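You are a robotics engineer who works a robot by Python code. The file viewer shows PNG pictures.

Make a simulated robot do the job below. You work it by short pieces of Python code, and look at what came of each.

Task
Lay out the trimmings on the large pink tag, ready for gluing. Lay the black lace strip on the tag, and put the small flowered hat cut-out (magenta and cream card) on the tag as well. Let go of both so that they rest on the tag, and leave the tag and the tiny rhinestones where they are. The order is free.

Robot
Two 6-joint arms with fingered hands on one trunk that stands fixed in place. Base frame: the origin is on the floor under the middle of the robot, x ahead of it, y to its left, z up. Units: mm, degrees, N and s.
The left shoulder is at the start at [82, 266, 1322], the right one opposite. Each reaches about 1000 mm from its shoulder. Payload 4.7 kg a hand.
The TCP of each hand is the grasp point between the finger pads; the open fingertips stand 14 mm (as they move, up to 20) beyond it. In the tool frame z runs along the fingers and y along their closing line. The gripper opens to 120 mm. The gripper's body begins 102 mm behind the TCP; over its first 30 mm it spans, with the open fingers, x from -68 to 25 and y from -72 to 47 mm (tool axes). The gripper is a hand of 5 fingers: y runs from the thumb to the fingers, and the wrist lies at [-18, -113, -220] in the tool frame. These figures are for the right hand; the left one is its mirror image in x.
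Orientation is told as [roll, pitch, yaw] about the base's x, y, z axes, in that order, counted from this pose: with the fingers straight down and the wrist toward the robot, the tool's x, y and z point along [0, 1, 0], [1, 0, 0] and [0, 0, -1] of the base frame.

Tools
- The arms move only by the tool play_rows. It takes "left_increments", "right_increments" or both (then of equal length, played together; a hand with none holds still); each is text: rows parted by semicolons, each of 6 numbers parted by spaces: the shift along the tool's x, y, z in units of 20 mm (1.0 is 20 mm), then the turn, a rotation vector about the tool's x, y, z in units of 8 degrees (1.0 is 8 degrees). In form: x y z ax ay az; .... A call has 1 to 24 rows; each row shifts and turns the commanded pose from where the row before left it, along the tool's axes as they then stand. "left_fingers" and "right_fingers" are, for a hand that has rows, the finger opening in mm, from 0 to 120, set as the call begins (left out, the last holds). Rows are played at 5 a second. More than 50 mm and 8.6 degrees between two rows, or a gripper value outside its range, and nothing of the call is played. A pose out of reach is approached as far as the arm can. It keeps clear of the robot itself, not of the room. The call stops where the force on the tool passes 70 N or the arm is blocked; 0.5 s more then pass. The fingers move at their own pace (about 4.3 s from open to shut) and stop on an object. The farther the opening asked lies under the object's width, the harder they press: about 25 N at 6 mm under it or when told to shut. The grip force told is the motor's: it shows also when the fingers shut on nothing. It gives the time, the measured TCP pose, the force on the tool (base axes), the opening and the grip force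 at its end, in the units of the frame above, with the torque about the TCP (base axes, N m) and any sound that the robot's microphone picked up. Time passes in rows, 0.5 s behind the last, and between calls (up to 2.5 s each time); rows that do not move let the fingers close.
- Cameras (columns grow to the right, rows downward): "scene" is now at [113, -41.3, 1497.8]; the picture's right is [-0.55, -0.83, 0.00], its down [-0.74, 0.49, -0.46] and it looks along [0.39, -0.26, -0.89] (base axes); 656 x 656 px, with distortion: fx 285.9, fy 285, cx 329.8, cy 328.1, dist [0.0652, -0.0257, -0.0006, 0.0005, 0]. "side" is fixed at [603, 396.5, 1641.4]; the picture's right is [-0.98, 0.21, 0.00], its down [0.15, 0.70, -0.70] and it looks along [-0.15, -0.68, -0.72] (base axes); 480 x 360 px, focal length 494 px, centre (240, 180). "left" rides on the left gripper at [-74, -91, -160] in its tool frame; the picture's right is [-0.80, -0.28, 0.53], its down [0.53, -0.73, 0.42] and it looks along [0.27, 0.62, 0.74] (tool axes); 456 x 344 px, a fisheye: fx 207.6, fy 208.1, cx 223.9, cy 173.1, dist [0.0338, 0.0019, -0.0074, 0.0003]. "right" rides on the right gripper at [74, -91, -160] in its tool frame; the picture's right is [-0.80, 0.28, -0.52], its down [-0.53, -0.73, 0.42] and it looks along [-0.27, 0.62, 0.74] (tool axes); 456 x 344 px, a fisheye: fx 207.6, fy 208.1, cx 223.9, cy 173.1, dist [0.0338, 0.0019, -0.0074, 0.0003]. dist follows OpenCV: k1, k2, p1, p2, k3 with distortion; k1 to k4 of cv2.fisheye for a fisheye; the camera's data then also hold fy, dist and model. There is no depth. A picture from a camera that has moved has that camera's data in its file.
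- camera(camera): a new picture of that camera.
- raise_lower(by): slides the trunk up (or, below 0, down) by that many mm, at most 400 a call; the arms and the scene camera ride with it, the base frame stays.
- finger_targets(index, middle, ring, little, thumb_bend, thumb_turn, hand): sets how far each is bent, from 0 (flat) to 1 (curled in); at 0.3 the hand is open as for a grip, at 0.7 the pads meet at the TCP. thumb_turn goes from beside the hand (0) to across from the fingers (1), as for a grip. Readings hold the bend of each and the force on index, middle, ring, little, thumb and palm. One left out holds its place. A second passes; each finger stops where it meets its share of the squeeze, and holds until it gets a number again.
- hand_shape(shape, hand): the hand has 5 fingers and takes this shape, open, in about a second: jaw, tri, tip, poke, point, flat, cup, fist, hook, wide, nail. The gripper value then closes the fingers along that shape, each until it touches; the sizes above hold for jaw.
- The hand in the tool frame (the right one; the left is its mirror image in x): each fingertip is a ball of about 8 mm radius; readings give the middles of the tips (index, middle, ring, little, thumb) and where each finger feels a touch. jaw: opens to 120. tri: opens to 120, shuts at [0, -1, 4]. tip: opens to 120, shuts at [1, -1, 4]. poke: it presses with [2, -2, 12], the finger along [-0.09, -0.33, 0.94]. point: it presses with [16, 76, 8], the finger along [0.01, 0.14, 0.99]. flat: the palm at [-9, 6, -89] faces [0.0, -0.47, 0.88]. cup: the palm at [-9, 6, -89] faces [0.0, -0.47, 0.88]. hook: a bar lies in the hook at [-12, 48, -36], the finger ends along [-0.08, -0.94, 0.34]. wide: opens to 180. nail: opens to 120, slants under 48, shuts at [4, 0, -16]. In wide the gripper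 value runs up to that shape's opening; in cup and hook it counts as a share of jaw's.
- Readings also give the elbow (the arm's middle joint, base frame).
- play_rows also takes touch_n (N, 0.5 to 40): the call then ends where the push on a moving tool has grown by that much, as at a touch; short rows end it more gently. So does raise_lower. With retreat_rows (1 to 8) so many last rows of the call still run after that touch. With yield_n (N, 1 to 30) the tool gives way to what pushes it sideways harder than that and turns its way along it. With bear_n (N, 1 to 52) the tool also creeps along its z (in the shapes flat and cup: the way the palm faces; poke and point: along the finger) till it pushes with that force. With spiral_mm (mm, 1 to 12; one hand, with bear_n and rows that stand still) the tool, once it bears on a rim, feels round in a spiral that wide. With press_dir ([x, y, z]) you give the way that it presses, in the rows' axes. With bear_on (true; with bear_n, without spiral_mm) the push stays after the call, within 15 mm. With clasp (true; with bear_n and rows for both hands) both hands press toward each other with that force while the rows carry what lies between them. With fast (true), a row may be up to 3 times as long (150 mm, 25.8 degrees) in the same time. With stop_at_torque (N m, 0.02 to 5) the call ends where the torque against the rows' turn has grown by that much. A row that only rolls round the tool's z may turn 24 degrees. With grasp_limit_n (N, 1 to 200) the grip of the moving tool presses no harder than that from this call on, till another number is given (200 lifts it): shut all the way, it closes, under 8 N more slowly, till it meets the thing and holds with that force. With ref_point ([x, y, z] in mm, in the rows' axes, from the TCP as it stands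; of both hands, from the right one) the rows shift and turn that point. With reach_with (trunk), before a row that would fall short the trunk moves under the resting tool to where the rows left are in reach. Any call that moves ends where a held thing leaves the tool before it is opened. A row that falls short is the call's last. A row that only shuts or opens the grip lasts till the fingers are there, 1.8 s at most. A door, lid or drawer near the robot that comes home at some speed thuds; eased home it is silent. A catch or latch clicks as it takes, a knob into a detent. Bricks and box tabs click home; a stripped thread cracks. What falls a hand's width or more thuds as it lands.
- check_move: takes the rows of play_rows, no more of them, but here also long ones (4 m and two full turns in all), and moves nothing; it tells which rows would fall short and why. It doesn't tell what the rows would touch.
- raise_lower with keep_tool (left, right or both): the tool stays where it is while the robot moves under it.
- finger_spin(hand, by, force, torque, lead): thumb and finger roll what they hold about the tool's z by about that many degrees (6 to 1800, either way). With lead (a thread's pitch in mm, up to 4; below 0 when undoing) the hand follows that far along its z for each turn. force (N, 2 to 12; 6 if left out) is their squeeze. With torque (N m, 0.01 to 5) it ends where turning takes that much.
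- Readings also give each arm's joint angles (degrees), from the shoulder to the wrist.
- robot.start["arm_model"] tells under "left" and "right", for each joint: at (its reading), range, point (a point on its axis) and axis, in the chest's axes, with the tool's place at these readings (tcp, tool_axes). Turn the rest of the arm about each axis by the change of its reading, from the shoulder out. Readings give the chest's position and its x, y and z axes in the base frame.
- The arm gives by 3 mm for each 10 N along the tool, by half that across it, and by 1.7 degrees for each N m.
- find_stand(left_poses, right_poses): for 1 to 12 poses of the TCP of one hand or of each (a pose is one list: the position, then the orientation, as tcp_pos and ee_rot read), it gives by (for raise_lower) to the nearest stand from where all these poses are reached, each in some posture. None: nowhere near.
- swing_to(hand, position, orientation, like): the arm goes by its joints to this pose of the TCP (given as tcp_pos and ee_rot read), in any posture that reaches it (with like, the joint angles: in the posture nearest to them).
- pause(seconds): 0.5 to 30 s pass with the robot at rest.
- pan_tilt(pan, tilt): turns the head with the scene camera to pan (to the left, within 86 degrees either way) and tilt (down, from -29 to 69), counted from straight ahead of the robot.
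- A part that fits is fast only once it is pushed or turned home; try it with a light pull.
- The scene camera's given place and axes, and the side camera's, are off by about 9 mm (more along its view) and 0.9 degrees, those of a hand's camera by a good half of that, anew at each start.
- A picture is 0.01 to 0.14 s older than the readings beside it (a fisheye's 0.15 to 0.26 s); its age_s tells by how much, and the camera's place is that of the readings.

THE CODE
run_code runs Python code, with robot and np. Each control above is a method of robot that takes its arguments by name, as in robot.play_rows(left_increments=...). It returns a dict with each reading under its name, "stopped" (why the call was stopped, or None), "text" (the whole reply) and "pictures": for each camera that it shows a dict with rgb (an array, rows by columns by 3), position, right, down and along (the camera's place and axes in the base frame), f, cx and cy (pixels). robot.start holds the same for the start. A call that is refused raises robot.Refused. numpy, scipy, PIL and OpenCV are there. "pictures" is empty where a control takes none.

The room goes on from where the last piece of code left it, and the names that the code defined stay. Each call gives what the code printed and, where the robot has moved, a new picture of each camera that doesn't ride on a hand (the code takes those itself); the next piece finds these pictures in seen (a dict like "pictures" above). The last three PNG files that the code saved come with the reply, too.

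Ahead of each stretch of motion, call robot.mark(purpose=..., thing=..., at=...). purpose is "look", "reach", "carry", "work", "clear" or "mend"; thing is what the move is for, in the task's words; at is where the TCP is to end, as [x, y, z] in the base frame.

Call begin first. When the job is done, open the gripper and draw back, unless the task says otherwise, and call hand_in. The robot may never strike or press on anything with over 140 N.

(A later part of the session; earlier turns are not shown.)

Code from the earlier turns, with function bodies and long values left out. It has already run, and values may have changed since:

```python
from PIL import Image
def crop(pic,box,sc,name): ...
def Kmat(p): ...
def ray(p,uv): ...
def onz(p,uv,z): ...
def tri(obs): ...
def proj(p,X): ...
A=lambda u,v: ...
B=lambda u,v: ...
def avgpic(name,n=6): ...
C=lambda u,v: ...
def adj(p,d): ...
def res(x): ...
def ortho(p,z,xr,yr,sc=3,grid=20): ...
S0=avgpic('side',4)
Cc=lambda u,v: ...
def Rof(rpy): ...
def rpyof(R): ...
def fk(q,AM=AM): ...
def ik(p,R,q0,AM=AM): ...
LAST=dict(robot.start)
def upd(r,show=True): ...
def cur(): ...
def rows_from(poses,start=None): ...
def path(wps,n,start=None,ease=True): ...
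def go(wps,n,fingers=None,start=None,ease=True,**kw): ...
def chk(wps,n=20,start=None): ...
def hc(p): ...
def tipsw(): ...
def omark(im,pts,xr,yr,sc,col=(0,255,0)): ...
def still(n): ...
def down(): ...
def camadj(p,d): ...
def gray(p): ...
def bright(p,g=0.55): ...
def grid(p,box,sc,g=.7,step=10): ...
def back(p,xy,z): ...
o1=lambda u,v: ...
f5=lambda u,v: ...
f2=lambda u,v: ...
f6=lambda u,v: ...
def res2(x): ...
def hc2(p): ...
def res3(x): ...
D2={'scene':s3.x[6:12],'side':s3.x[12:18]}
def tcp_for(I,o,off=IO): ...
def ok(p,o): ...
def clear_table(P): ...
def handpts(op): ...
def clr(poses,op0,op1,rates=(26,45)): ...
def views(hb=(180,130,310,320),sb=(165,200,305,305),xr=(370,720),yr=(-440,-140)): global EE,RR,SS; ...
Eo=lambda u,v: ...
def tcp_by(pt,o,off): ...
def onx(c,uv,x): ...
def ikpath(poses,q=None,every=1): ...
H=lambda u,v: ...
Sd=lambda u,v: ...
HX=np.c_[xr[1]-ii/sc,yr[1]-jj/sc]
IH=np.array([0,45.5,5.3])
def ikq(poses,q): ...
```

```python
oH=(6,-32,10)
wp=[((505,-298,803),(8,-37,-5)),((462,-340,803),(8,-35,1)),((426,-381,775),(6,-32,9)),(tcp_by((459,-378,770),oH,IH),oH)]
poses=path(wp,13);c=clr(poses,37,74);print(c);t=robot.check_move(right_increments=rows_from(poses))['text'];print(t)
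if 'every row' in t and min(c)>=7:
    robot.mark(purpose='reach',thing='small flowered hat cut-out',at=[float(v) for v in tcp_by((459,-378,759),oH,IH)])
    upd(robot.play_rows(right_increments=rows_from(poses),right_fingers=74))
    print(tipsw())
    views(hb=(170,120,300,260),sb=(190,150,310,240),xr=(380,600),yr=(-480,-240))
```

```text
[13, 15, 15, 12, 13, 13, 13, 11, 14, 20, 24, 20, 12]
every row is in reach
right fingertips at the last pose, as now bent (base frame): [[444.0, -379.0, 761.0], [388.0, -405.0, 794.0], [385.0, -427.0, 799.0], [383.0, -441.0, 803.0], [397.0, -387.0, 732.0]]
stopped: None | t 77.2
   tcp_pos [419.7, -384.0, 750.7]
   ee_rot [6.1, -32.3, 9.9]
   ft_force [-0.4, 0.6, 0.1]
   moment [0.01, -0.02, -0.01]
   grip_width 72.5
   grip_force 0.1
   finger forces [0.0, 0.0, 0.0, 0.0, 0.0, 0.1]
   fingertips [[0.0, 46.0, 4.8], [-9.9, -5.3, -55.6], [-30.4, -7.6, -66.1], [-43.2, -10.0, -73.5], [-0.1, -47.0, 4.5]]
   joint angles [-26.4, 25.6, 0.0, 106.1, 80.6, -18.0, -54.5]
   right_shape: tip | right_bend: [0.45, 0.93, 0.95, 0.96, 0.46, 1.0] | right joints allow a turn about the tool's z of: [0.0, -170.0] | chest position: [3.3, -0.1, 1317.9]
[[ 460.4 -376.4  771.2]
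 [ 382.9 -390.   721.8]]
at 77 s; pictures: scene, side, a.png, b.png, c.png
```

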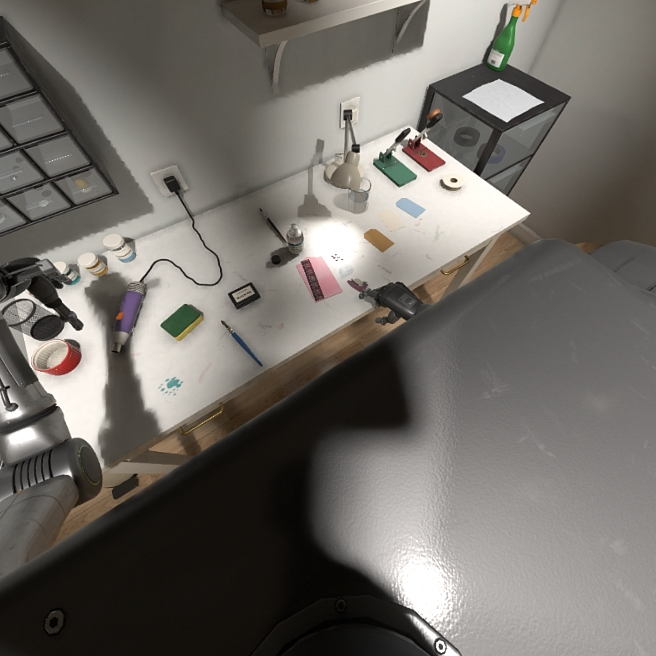

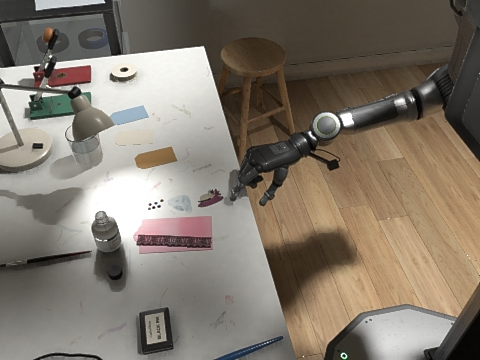

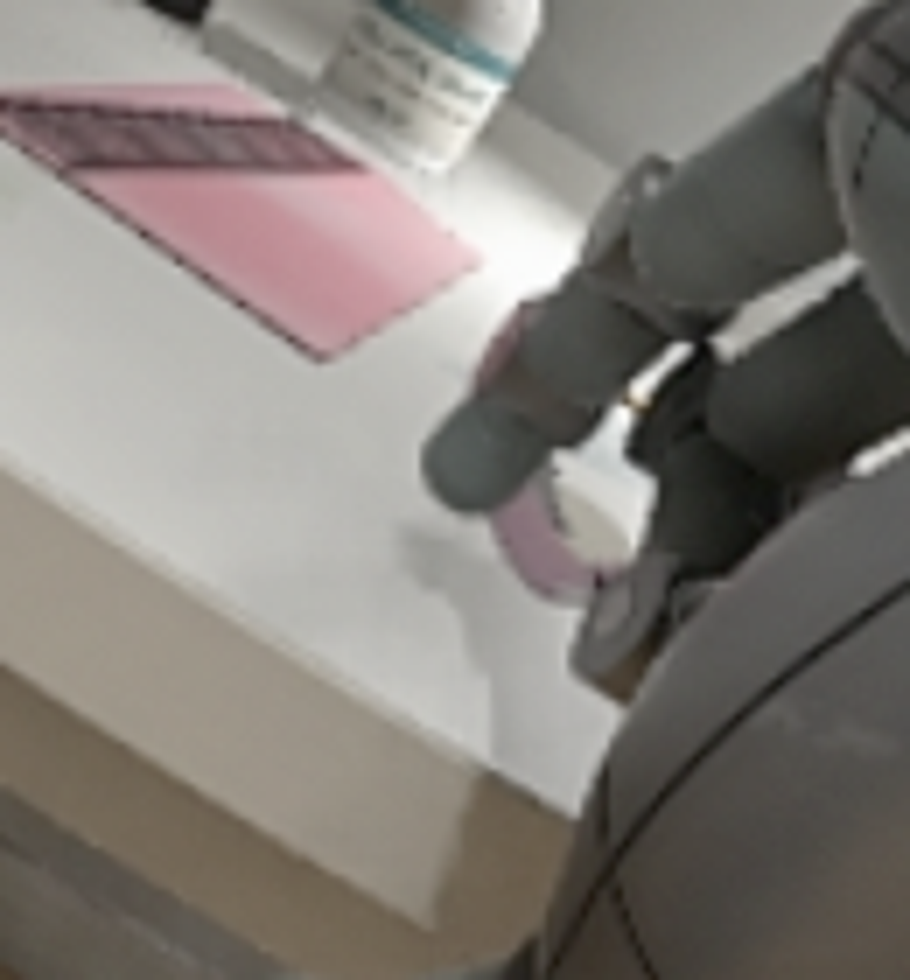

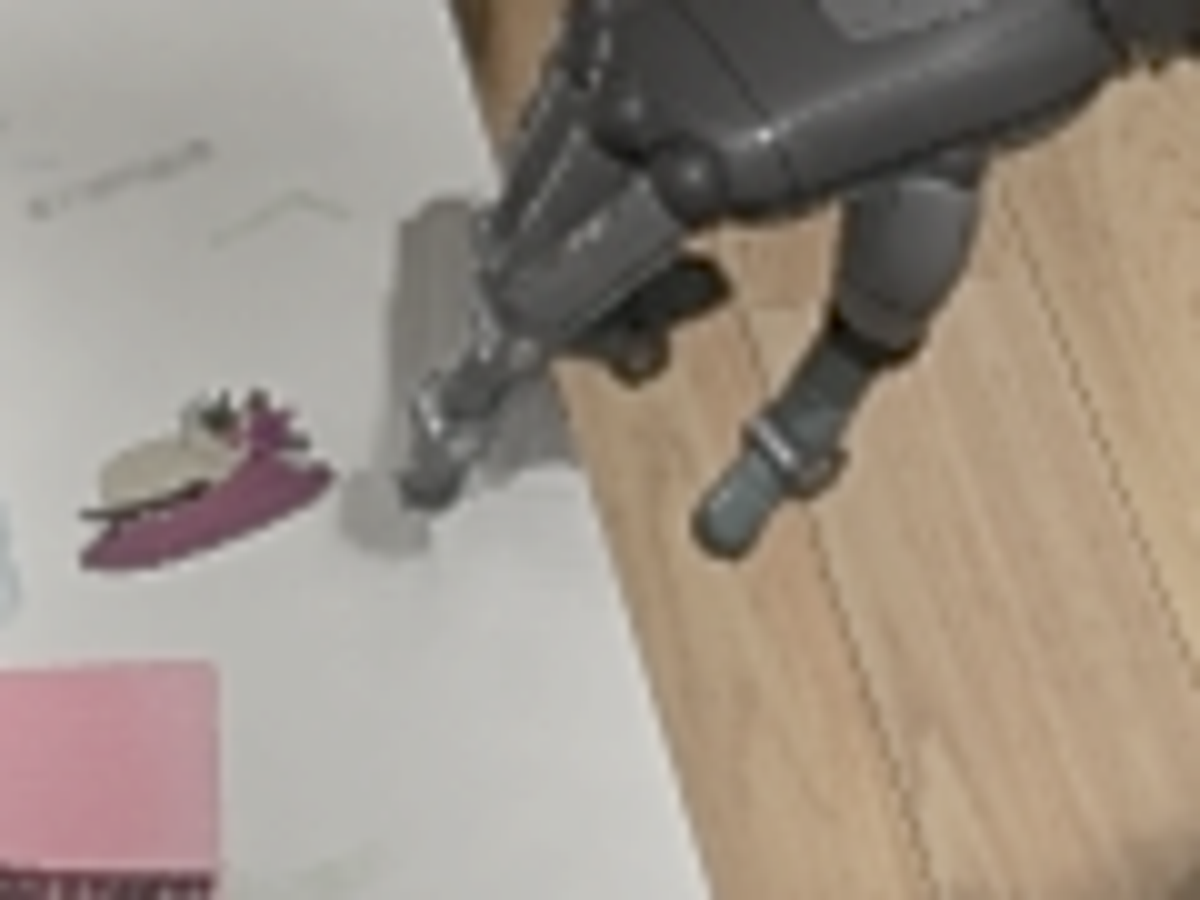

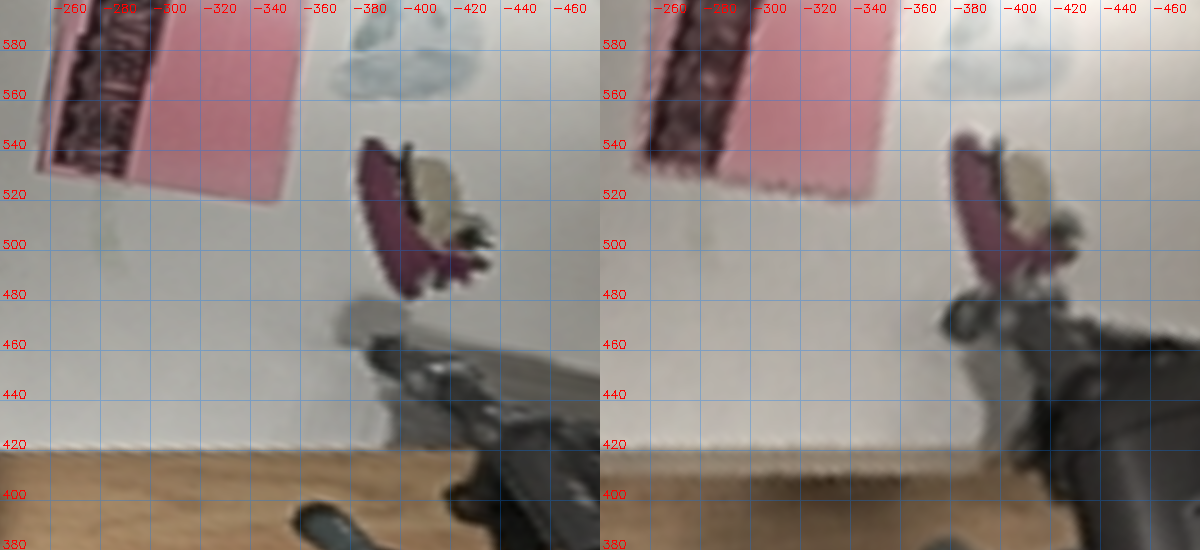

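```python
SS=avgpic('side',4);EE=avgpic('scene',4);RR=avgpic('right',2)
xr,yr=(460,570),(-450,-340)
Image.fromarray(np.hstack([ortho(c,751.5,xr,yr,sc=6,grid=10) for c in (adj(SS,D2['side']),adj(EE,D2['scene']),hc2(RR))])).save('a.png')
Image.fromarray(np.vstack([grid(S0,(0,40,300,360),3),])).save('b.png')
Image.fromarray(np.hstack([grid(S0,(0,40,300,360),3),grid(SS,(0,40,300,360),3)])).save('b.png')
oH=(8,-27,6);IO=np.array([0,66,4.3])
wp=[(tcp_by((490,-387,778),oH,IO),oH),(tcp_by((514,-395,770),oH,IO),oH)]
poses=path(wp,9);print(clr(poses,74,116),clr([(tcp_by((514,-395,758),oH,IO),Rof(oH))],116,116))
print(robot.check_move(right_increments=rows_from(poses+[(tcp_by(x,o,IO),Rof(o)) for x,o in (((514,-395,758),oH),((474,-385,758),oH),((449,-330,758),oH),((429,-265,758),oH))]))['text'])
```

```text
[14, 15, 15, 15, 15, 14, 13, 13, 11] [-1]
every row is in reach
right fingertips at the last pose, as now bent (base frame): [[410.0, -267.0, 747.0], [341.0, -292.0, 777.0], [337.0, -314.0, 782.0], [335.0, -328.0, 786.0], [328.0, -276.0, 706.0]]
at 77 s; pictures: scene, side, a.png, b.png
```

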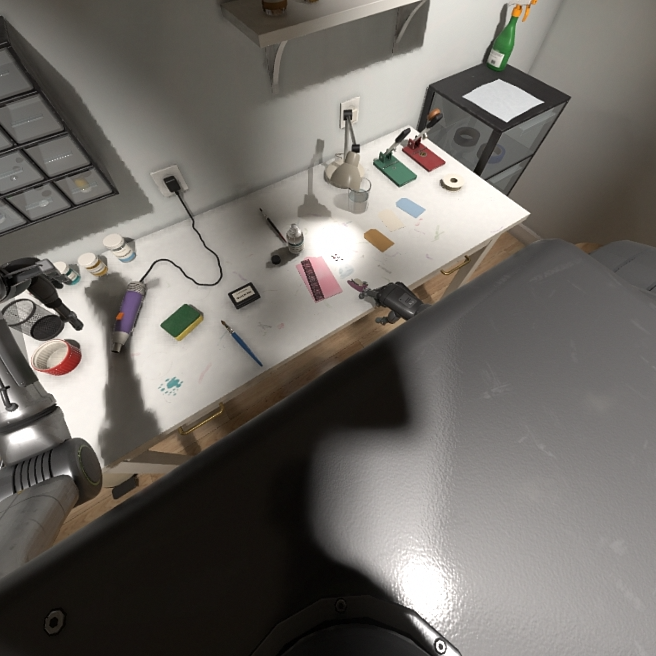

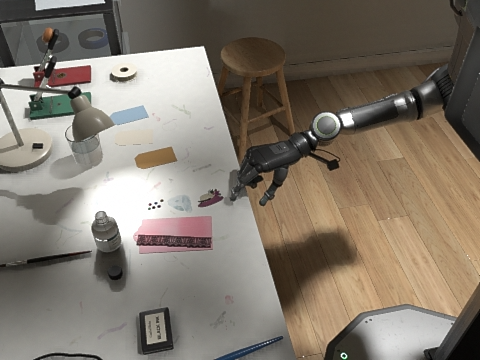

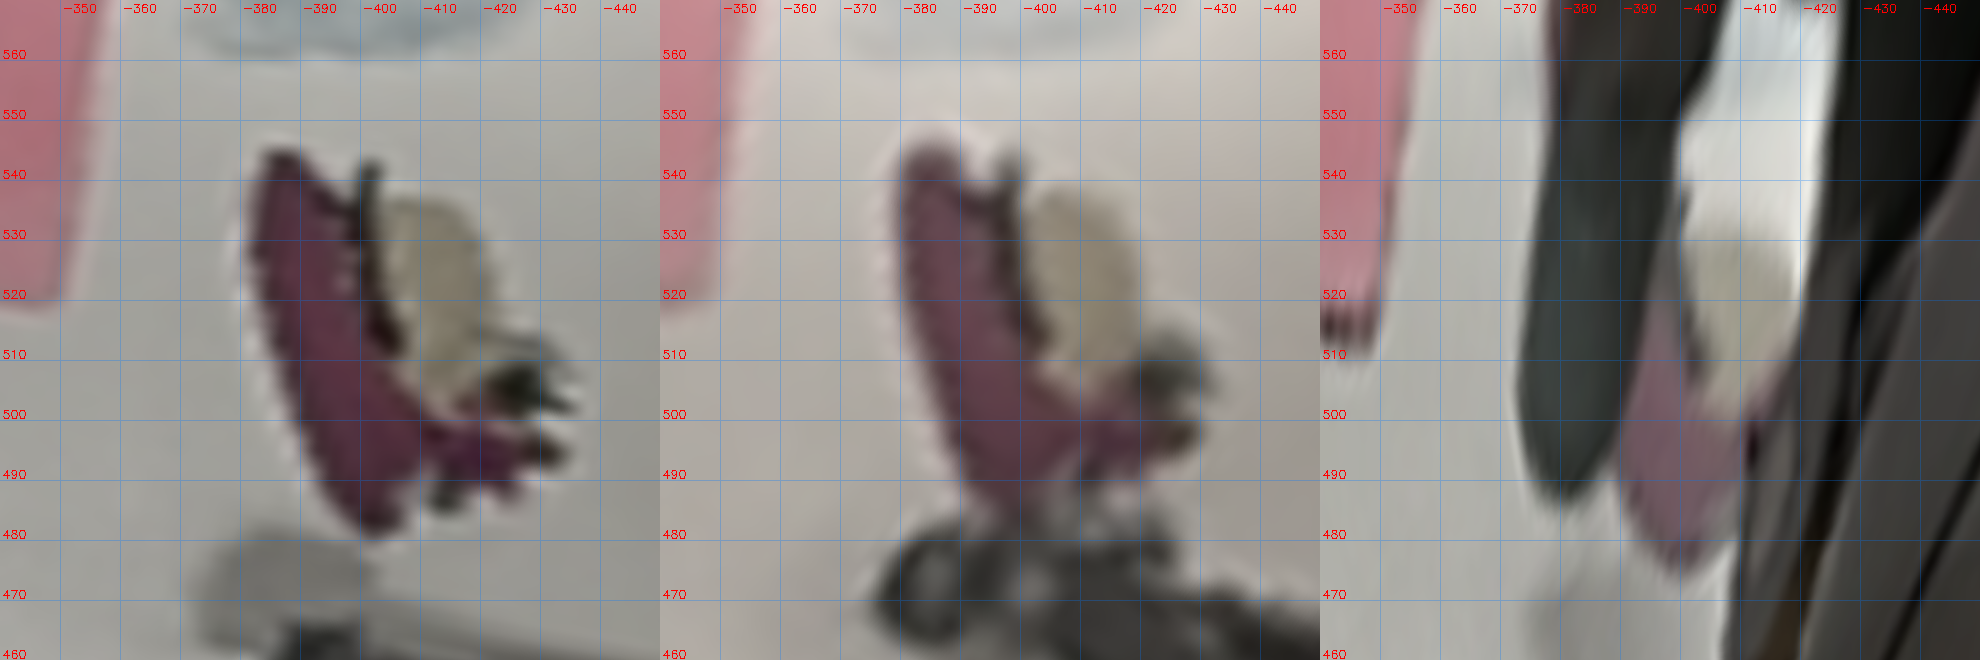

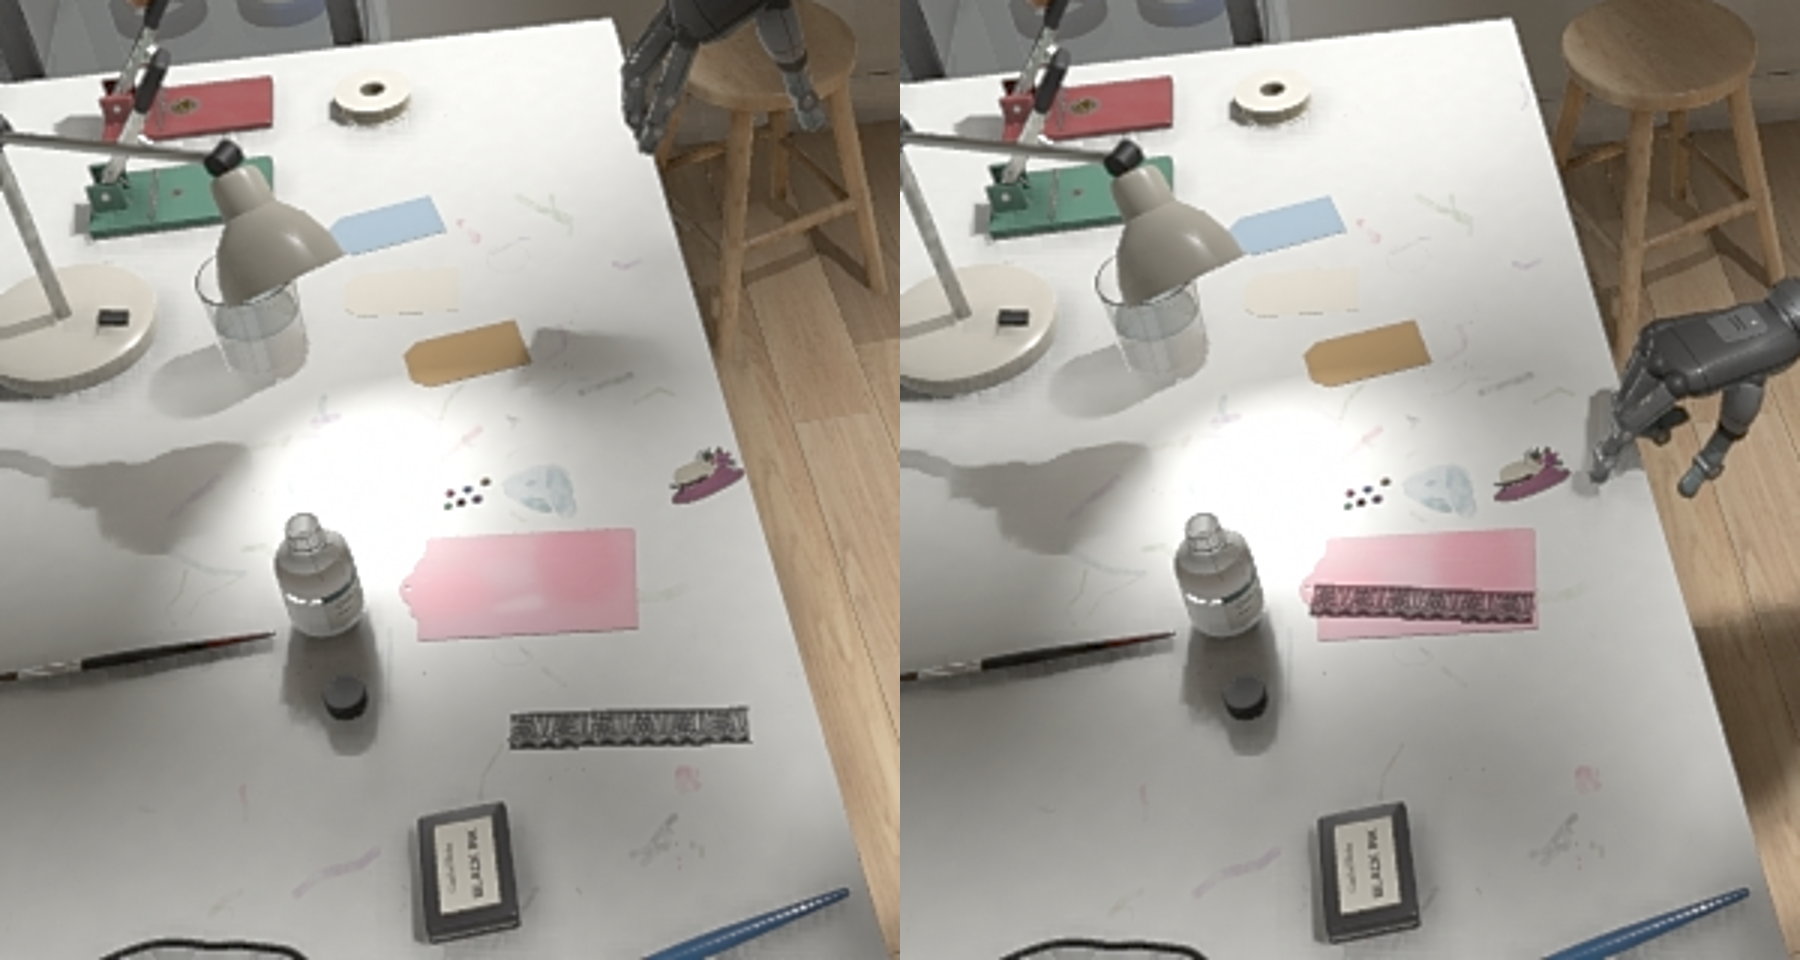

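```python
pp,RRo=tcp_by((515,-395,759),oH,IO),Rof(oH);Hh=handpts(116);print((clear_table(Hh[:,:3]@RRo.T+pp)-Hh[:,3]))
robot.mark(purpose='reach',thing='small flowered hat cut-out',at=[float(v) for v in pp])
wp=[(tcp_by((492,-388,778),oH,IO),oH),(tcp_by((515,-395,770),oH,IO),oH)]
go(wp,9,fingers=120)
print(tipsw())
views(hb=(170,120,300,260),sb=(170,150,310,240),xr=(380,600),yr=(-480,-240))
```

```text
[  0.4  14.2  15.6  22.4  11.9  16.1  15.5  17.  129.7 150.8]
stopped: None | t 80.0
   tcp_pos [453.7, -402.0, 744.8]
   ee_rot [7.6, -27.0, 5.9]
   ft_force [-0.2, -0.7, -0.1]
   moment [0.01, 0.03, 0.01]
   grip_width 112.4
   grip_force 0.1
   finger forces [0.0, 0.1, 0.0, 0.0, 0.0, 0.1]
   fingertips [[0.1, 65.4, 4.5], [-9.9, -5.3, -55.6], [-30.4, -7.6, -66.1], [-43.2, -10.0, -73.5], [-1.3, -68.4, 3.0]]
   joint angles [-21.5, 27.3, 0.0, 104.8, 58.4, -21.6, -27.6]
   right_shape: tip | right_bend: [0.31, 0.93, 0.95, 0.96, 0.33, 0.98] | right joints allow a turn about the tool's z of: [0.0, -170.0] | chest position: [3.6, -0.2, 1317.9]
[[ 513.6 -395.1  770.5]
 [ 394.6 -409.   710.9]]
at 81 s; pictures: scene, side, a.png, b.png, c.png
```

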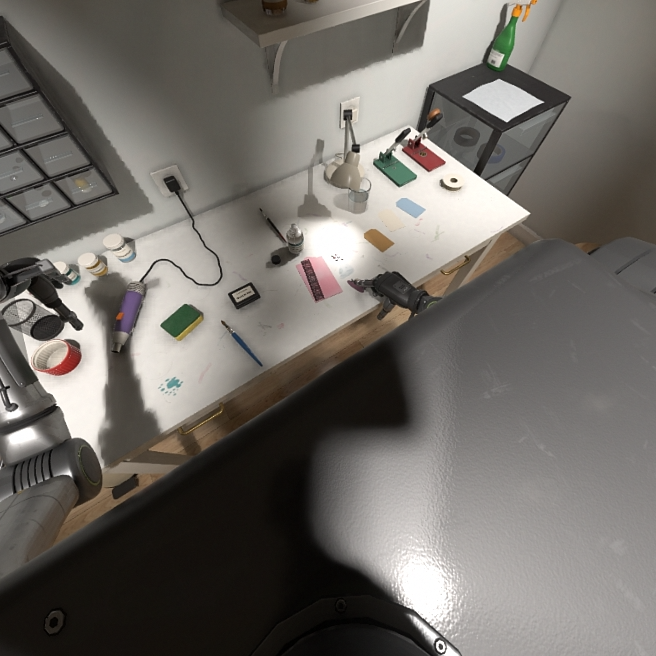

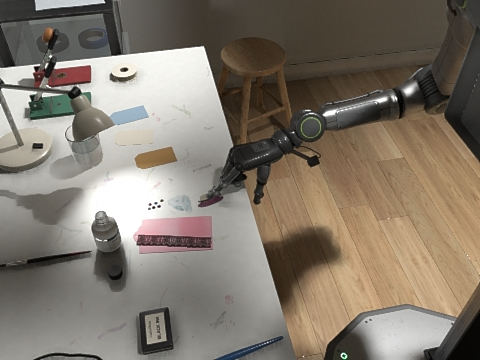

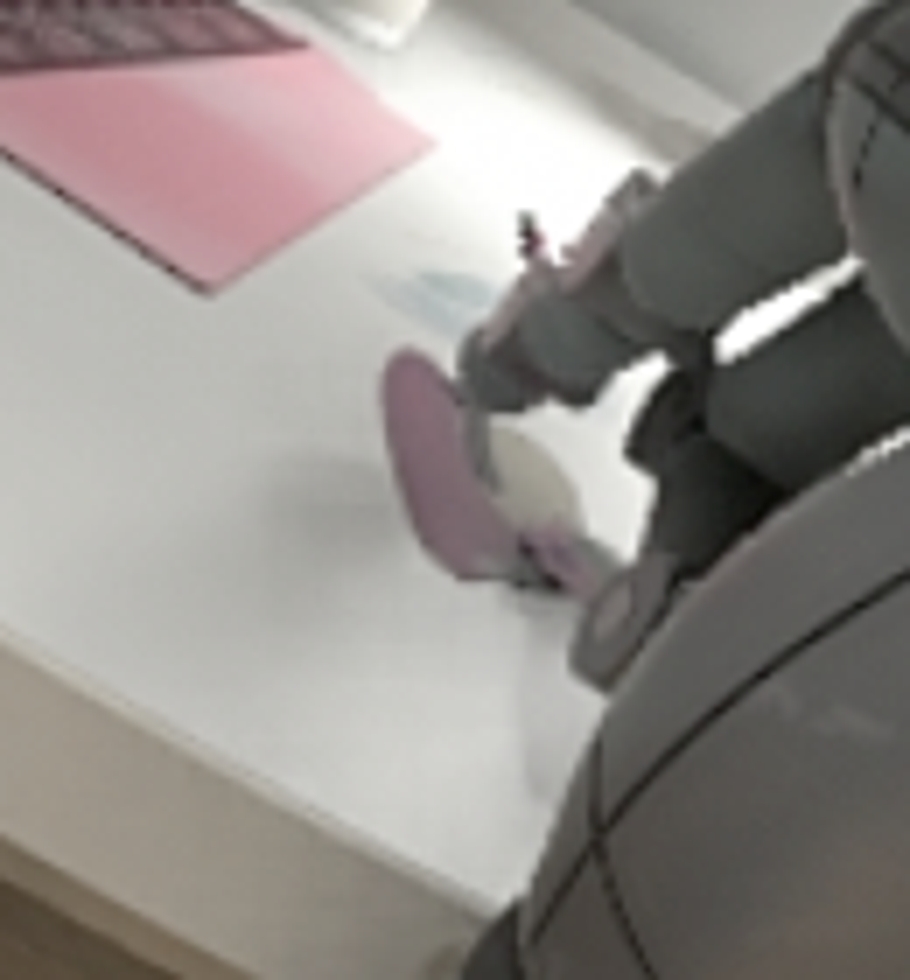

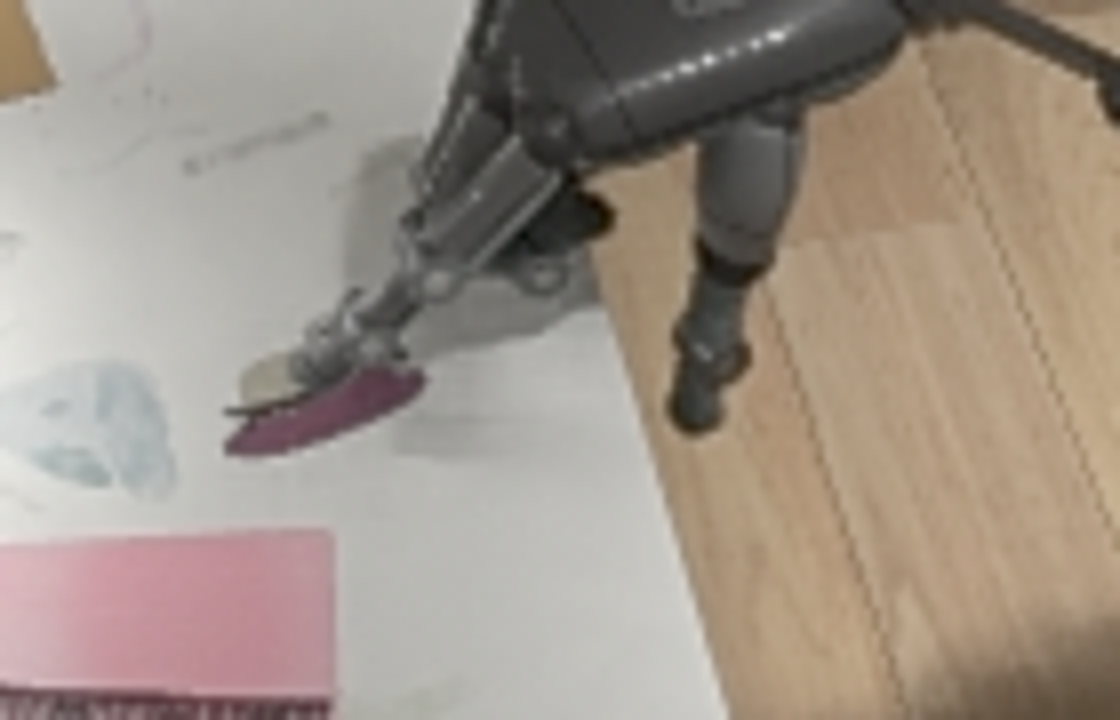

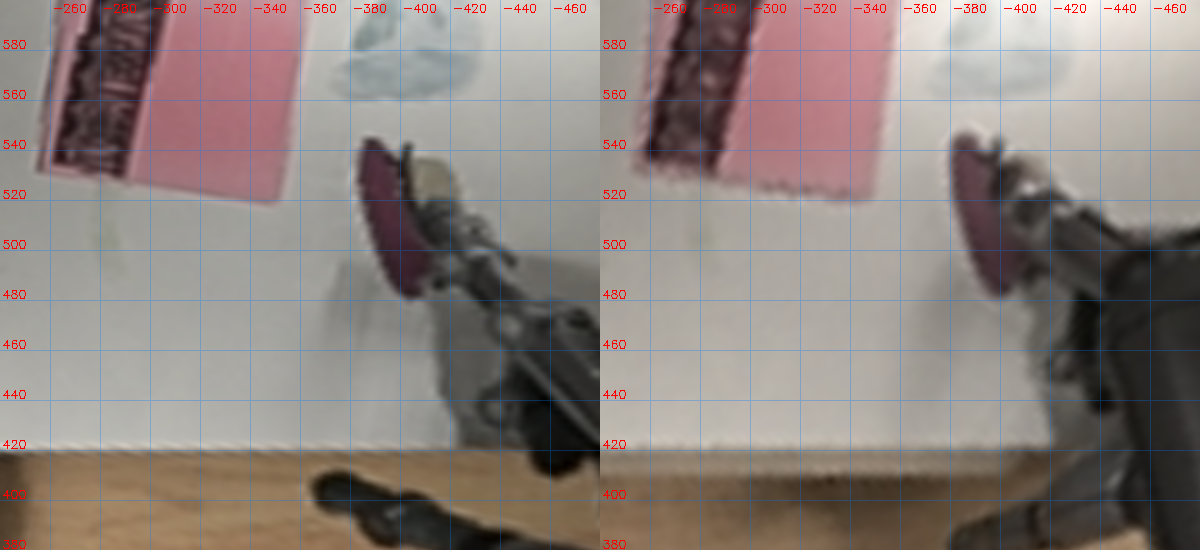

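```python
p,R=cur()
r=go([(p+[2.5,0.5,-16],R)],7,ease=False,touch_n=1.8)
print(tipsw())
if r['stopped'] and 756<tipsw()[0][2]<763:
    p,R=cur()
    robot.mark(purpose='work',thing='small flowered hat cut-out',at=[float(v) for v in p+[-84,128,0]])
    go([(p+[-22,2,0],R),(p+[-42,14,0],R)],8,ease=False,bear_n=2.5,press_dir=down())
    print(tipsw())
views(hb=(170,120,300,260),sb=(170,150,310,240),xr=(380,600),yr=(-480,-240))
```

```text
stopped: stopped in row 7 (right hand): the force on the tool changed by as much as was asked; the commanded pose now lies on the row's line, as far along as the tool got | t 85.0
   tcp_pos [455.9, -402.8, 729.5]
   ee_rot [7.7, -27.0, 5.9]
   ft_force [0.4, -0.3, 0.5]
   moment [0.01, -0.06, 0.0]
   grip_width 115.7
   grip_force 0.1
   finger forces [0.5, 0.0, 0.1, 0.0, 0.0, 0.0]
   fingertips [[0.4, 69.5, 1.8], [-9.9, -5.3, -55.6], [-30.4, -7.6, -66.1], [-43.2, -10.0, -73.5], [-1.2, -69.6, 2.4]]
   joint angles [-20.7, 26.2, 0.0, 102.0, 62.6, -20.8, -33.2]
   right_shape: tip | right_bend: [0.29, 0.93, 0.95, 0.96, 0.33, 0.98] | right_touch: [[-0.5, 66.5, 10.2], -, -, -, -] | right joints allow a turn about the tool's z of: [0.0, -170.0] | chest position: [3.5, -0.2, 1317.8] | stopped in row 7 (right hand): the force on the tool changed by as much as was asked; the commanded pose now lies on the row's line, as far along as the tool got
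[[ 518.2 -395.7  759.5]
 [ 395.5 -409.9  695.6]]
stopped: None | t 87.1
   tcp_pos [413.5, -389.5, 730.0]
   ee_rot [7.7, -27.3, 5.8]
   ft_force [1.0, -0.4, 3.7]
   moment [0.01, -0.18, -0.1]
   grip_width 113.7
   grip_force 0.1
   finger forces [2.9, 0.1, 0.0, 0.0, 0.0, 0.0]
   fingertips [[0.2, 66.6, 3.0], [-9.9, -5.3, -55.6], [-30.4, -7.6, -66.1], [-43.2, -10.0, -73.5], [-1.2, -69.6, 2.4]]
   joint angles [-26.0, 24.6, 0.0, 105.6, 64.5, -19.5, -37.0]
   right_shape: tip | right_bend: [0.3, 0.93, 0.95, 0.96, 0.33, 0.98] | right_touch: [[-1.0, 64.2, 9.4], -, -, -, -] | right joints allow a turn about the tool's z of: [0.0, -170.0] | chest position: [3.0, 0.2, 1317.9]
[[ 473.7 -382.8  757.9]
 [ 353.2 -396.5  695.8]]
at 88 s; pictures: scene, side, a.png, b.png, c.png
```

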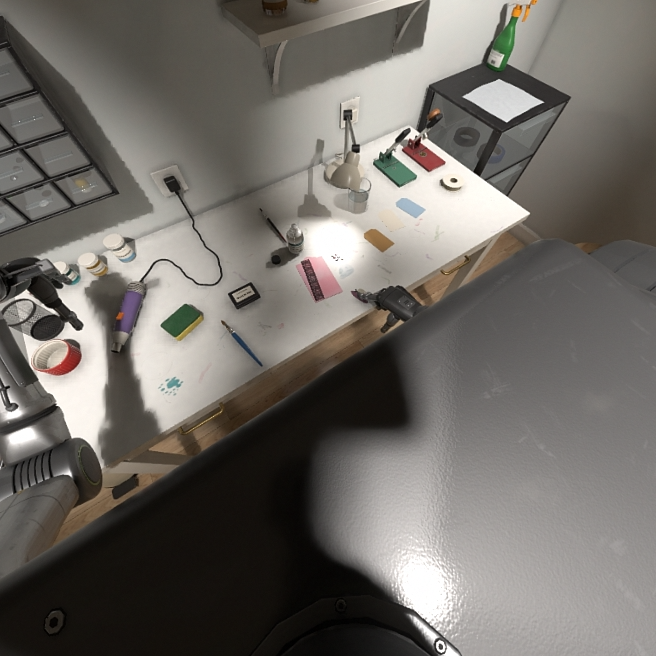

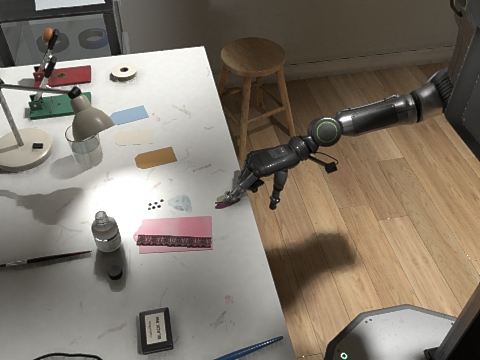

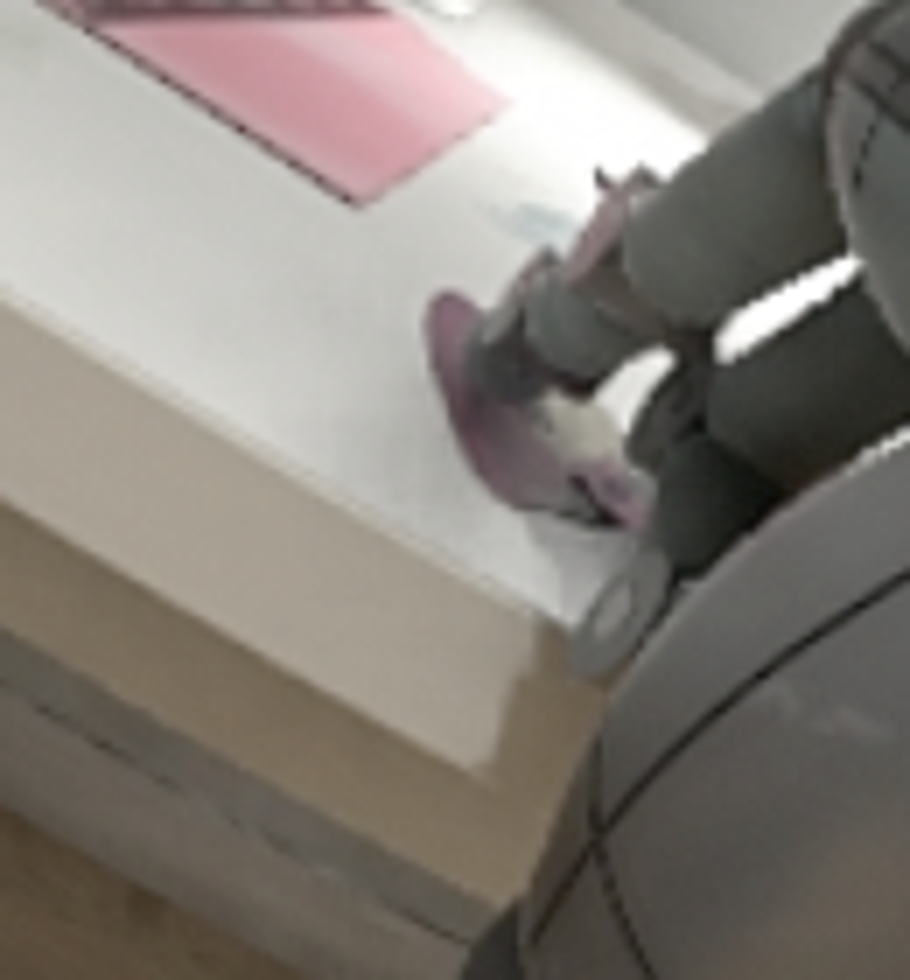

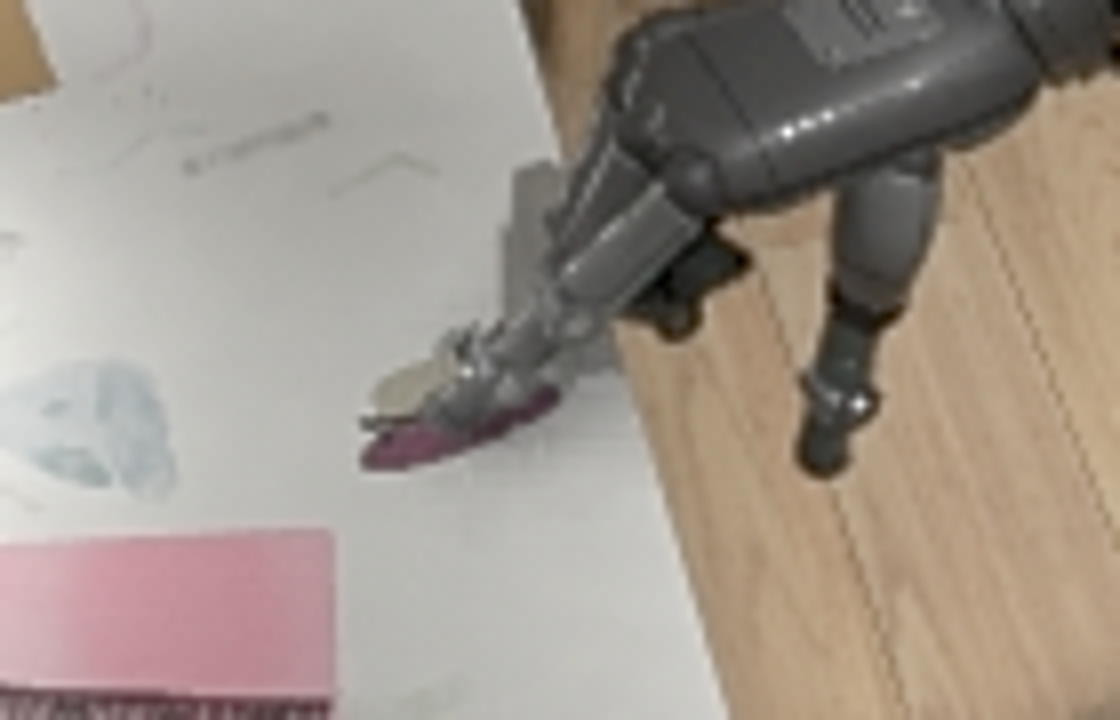

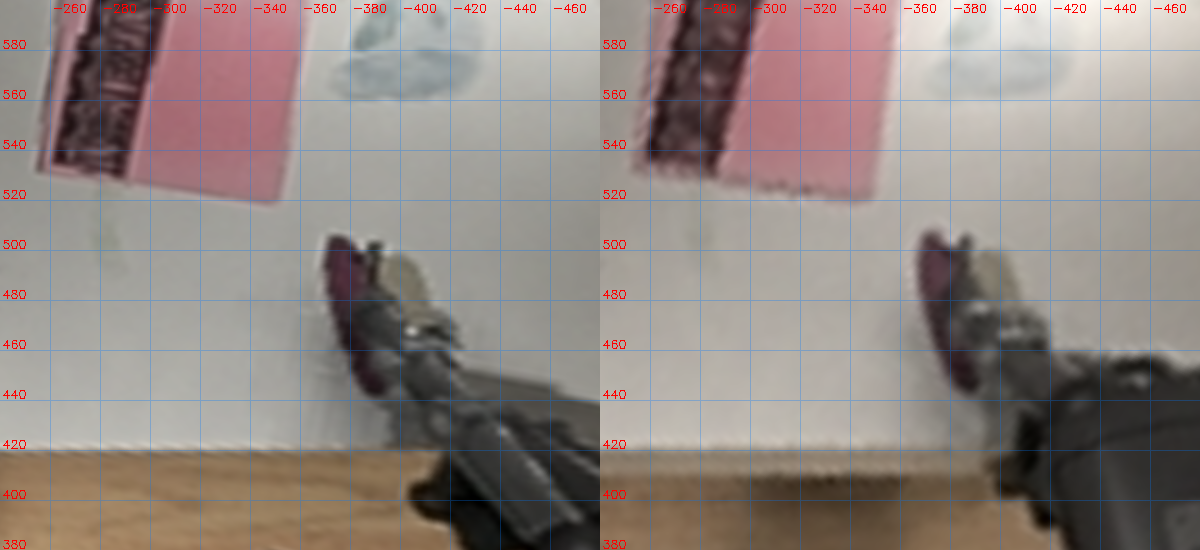

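```python
p,R=cur()
go([(p+[-12,22,0],R),(p+[-32,108,0],R)],12,bear_n=2.5,press_dir=down())
print(tipsw())
views(hb=(170,120,300,260),sb=(190,185,330,275),xr=(370,560),yr=(-380,-180))
xr,yr=(385,490),(-330,-240)
Image.fromarray(np.hstack([ortho(c,751,xr,yr,sc=7,grid=10) for c in (adj(SS,D2['side']),adj(EE,D2['scene']),hc2(RR))])).save('c.png')
```

```text
stopped: None | t 91.2
   tcp_pos [381.3, -280.1, 728.3]
   ee_rot [7.7, -27.3, 5.8]
   ft_force [0.5, -1.2, 1.9]
   moment [0.06, -0.14, -0.04]
   grip_width 110.8
   grip_force 0.0
   finger forces [2.7, 0.1, 0.1, 0.0, 0.1, 0.0]
   fingertips [[-0.3, 69.5, 3.2], [-9.9, -5.3, -55.6], [-30.4, -7.6, -66.1], [-43.2, -10.0, -73.5], [-1.2, -69.6, 2.4]]
   joint angles [-31.2, 7.4, 0.0, 113.1, 51.3, -25.6, -40.3]
   right_shape: tip | right_bend: [0.3, 0.93, 0.95, 0.96, 0.33, 0.97] | right_touch: [[-0.8, 66.5, 9.4], -, -, -, -] | right joints allow a turn about the tool's z of: [30.0, -150.0] | chest position: [4.2, -0.3, 1317.5]
[[ 444.2 -273.6  757.3]
 [ 321.  -287.1  694.1]]
at 92 s; pictures: scene, side, a.png, b.png, c.png
```

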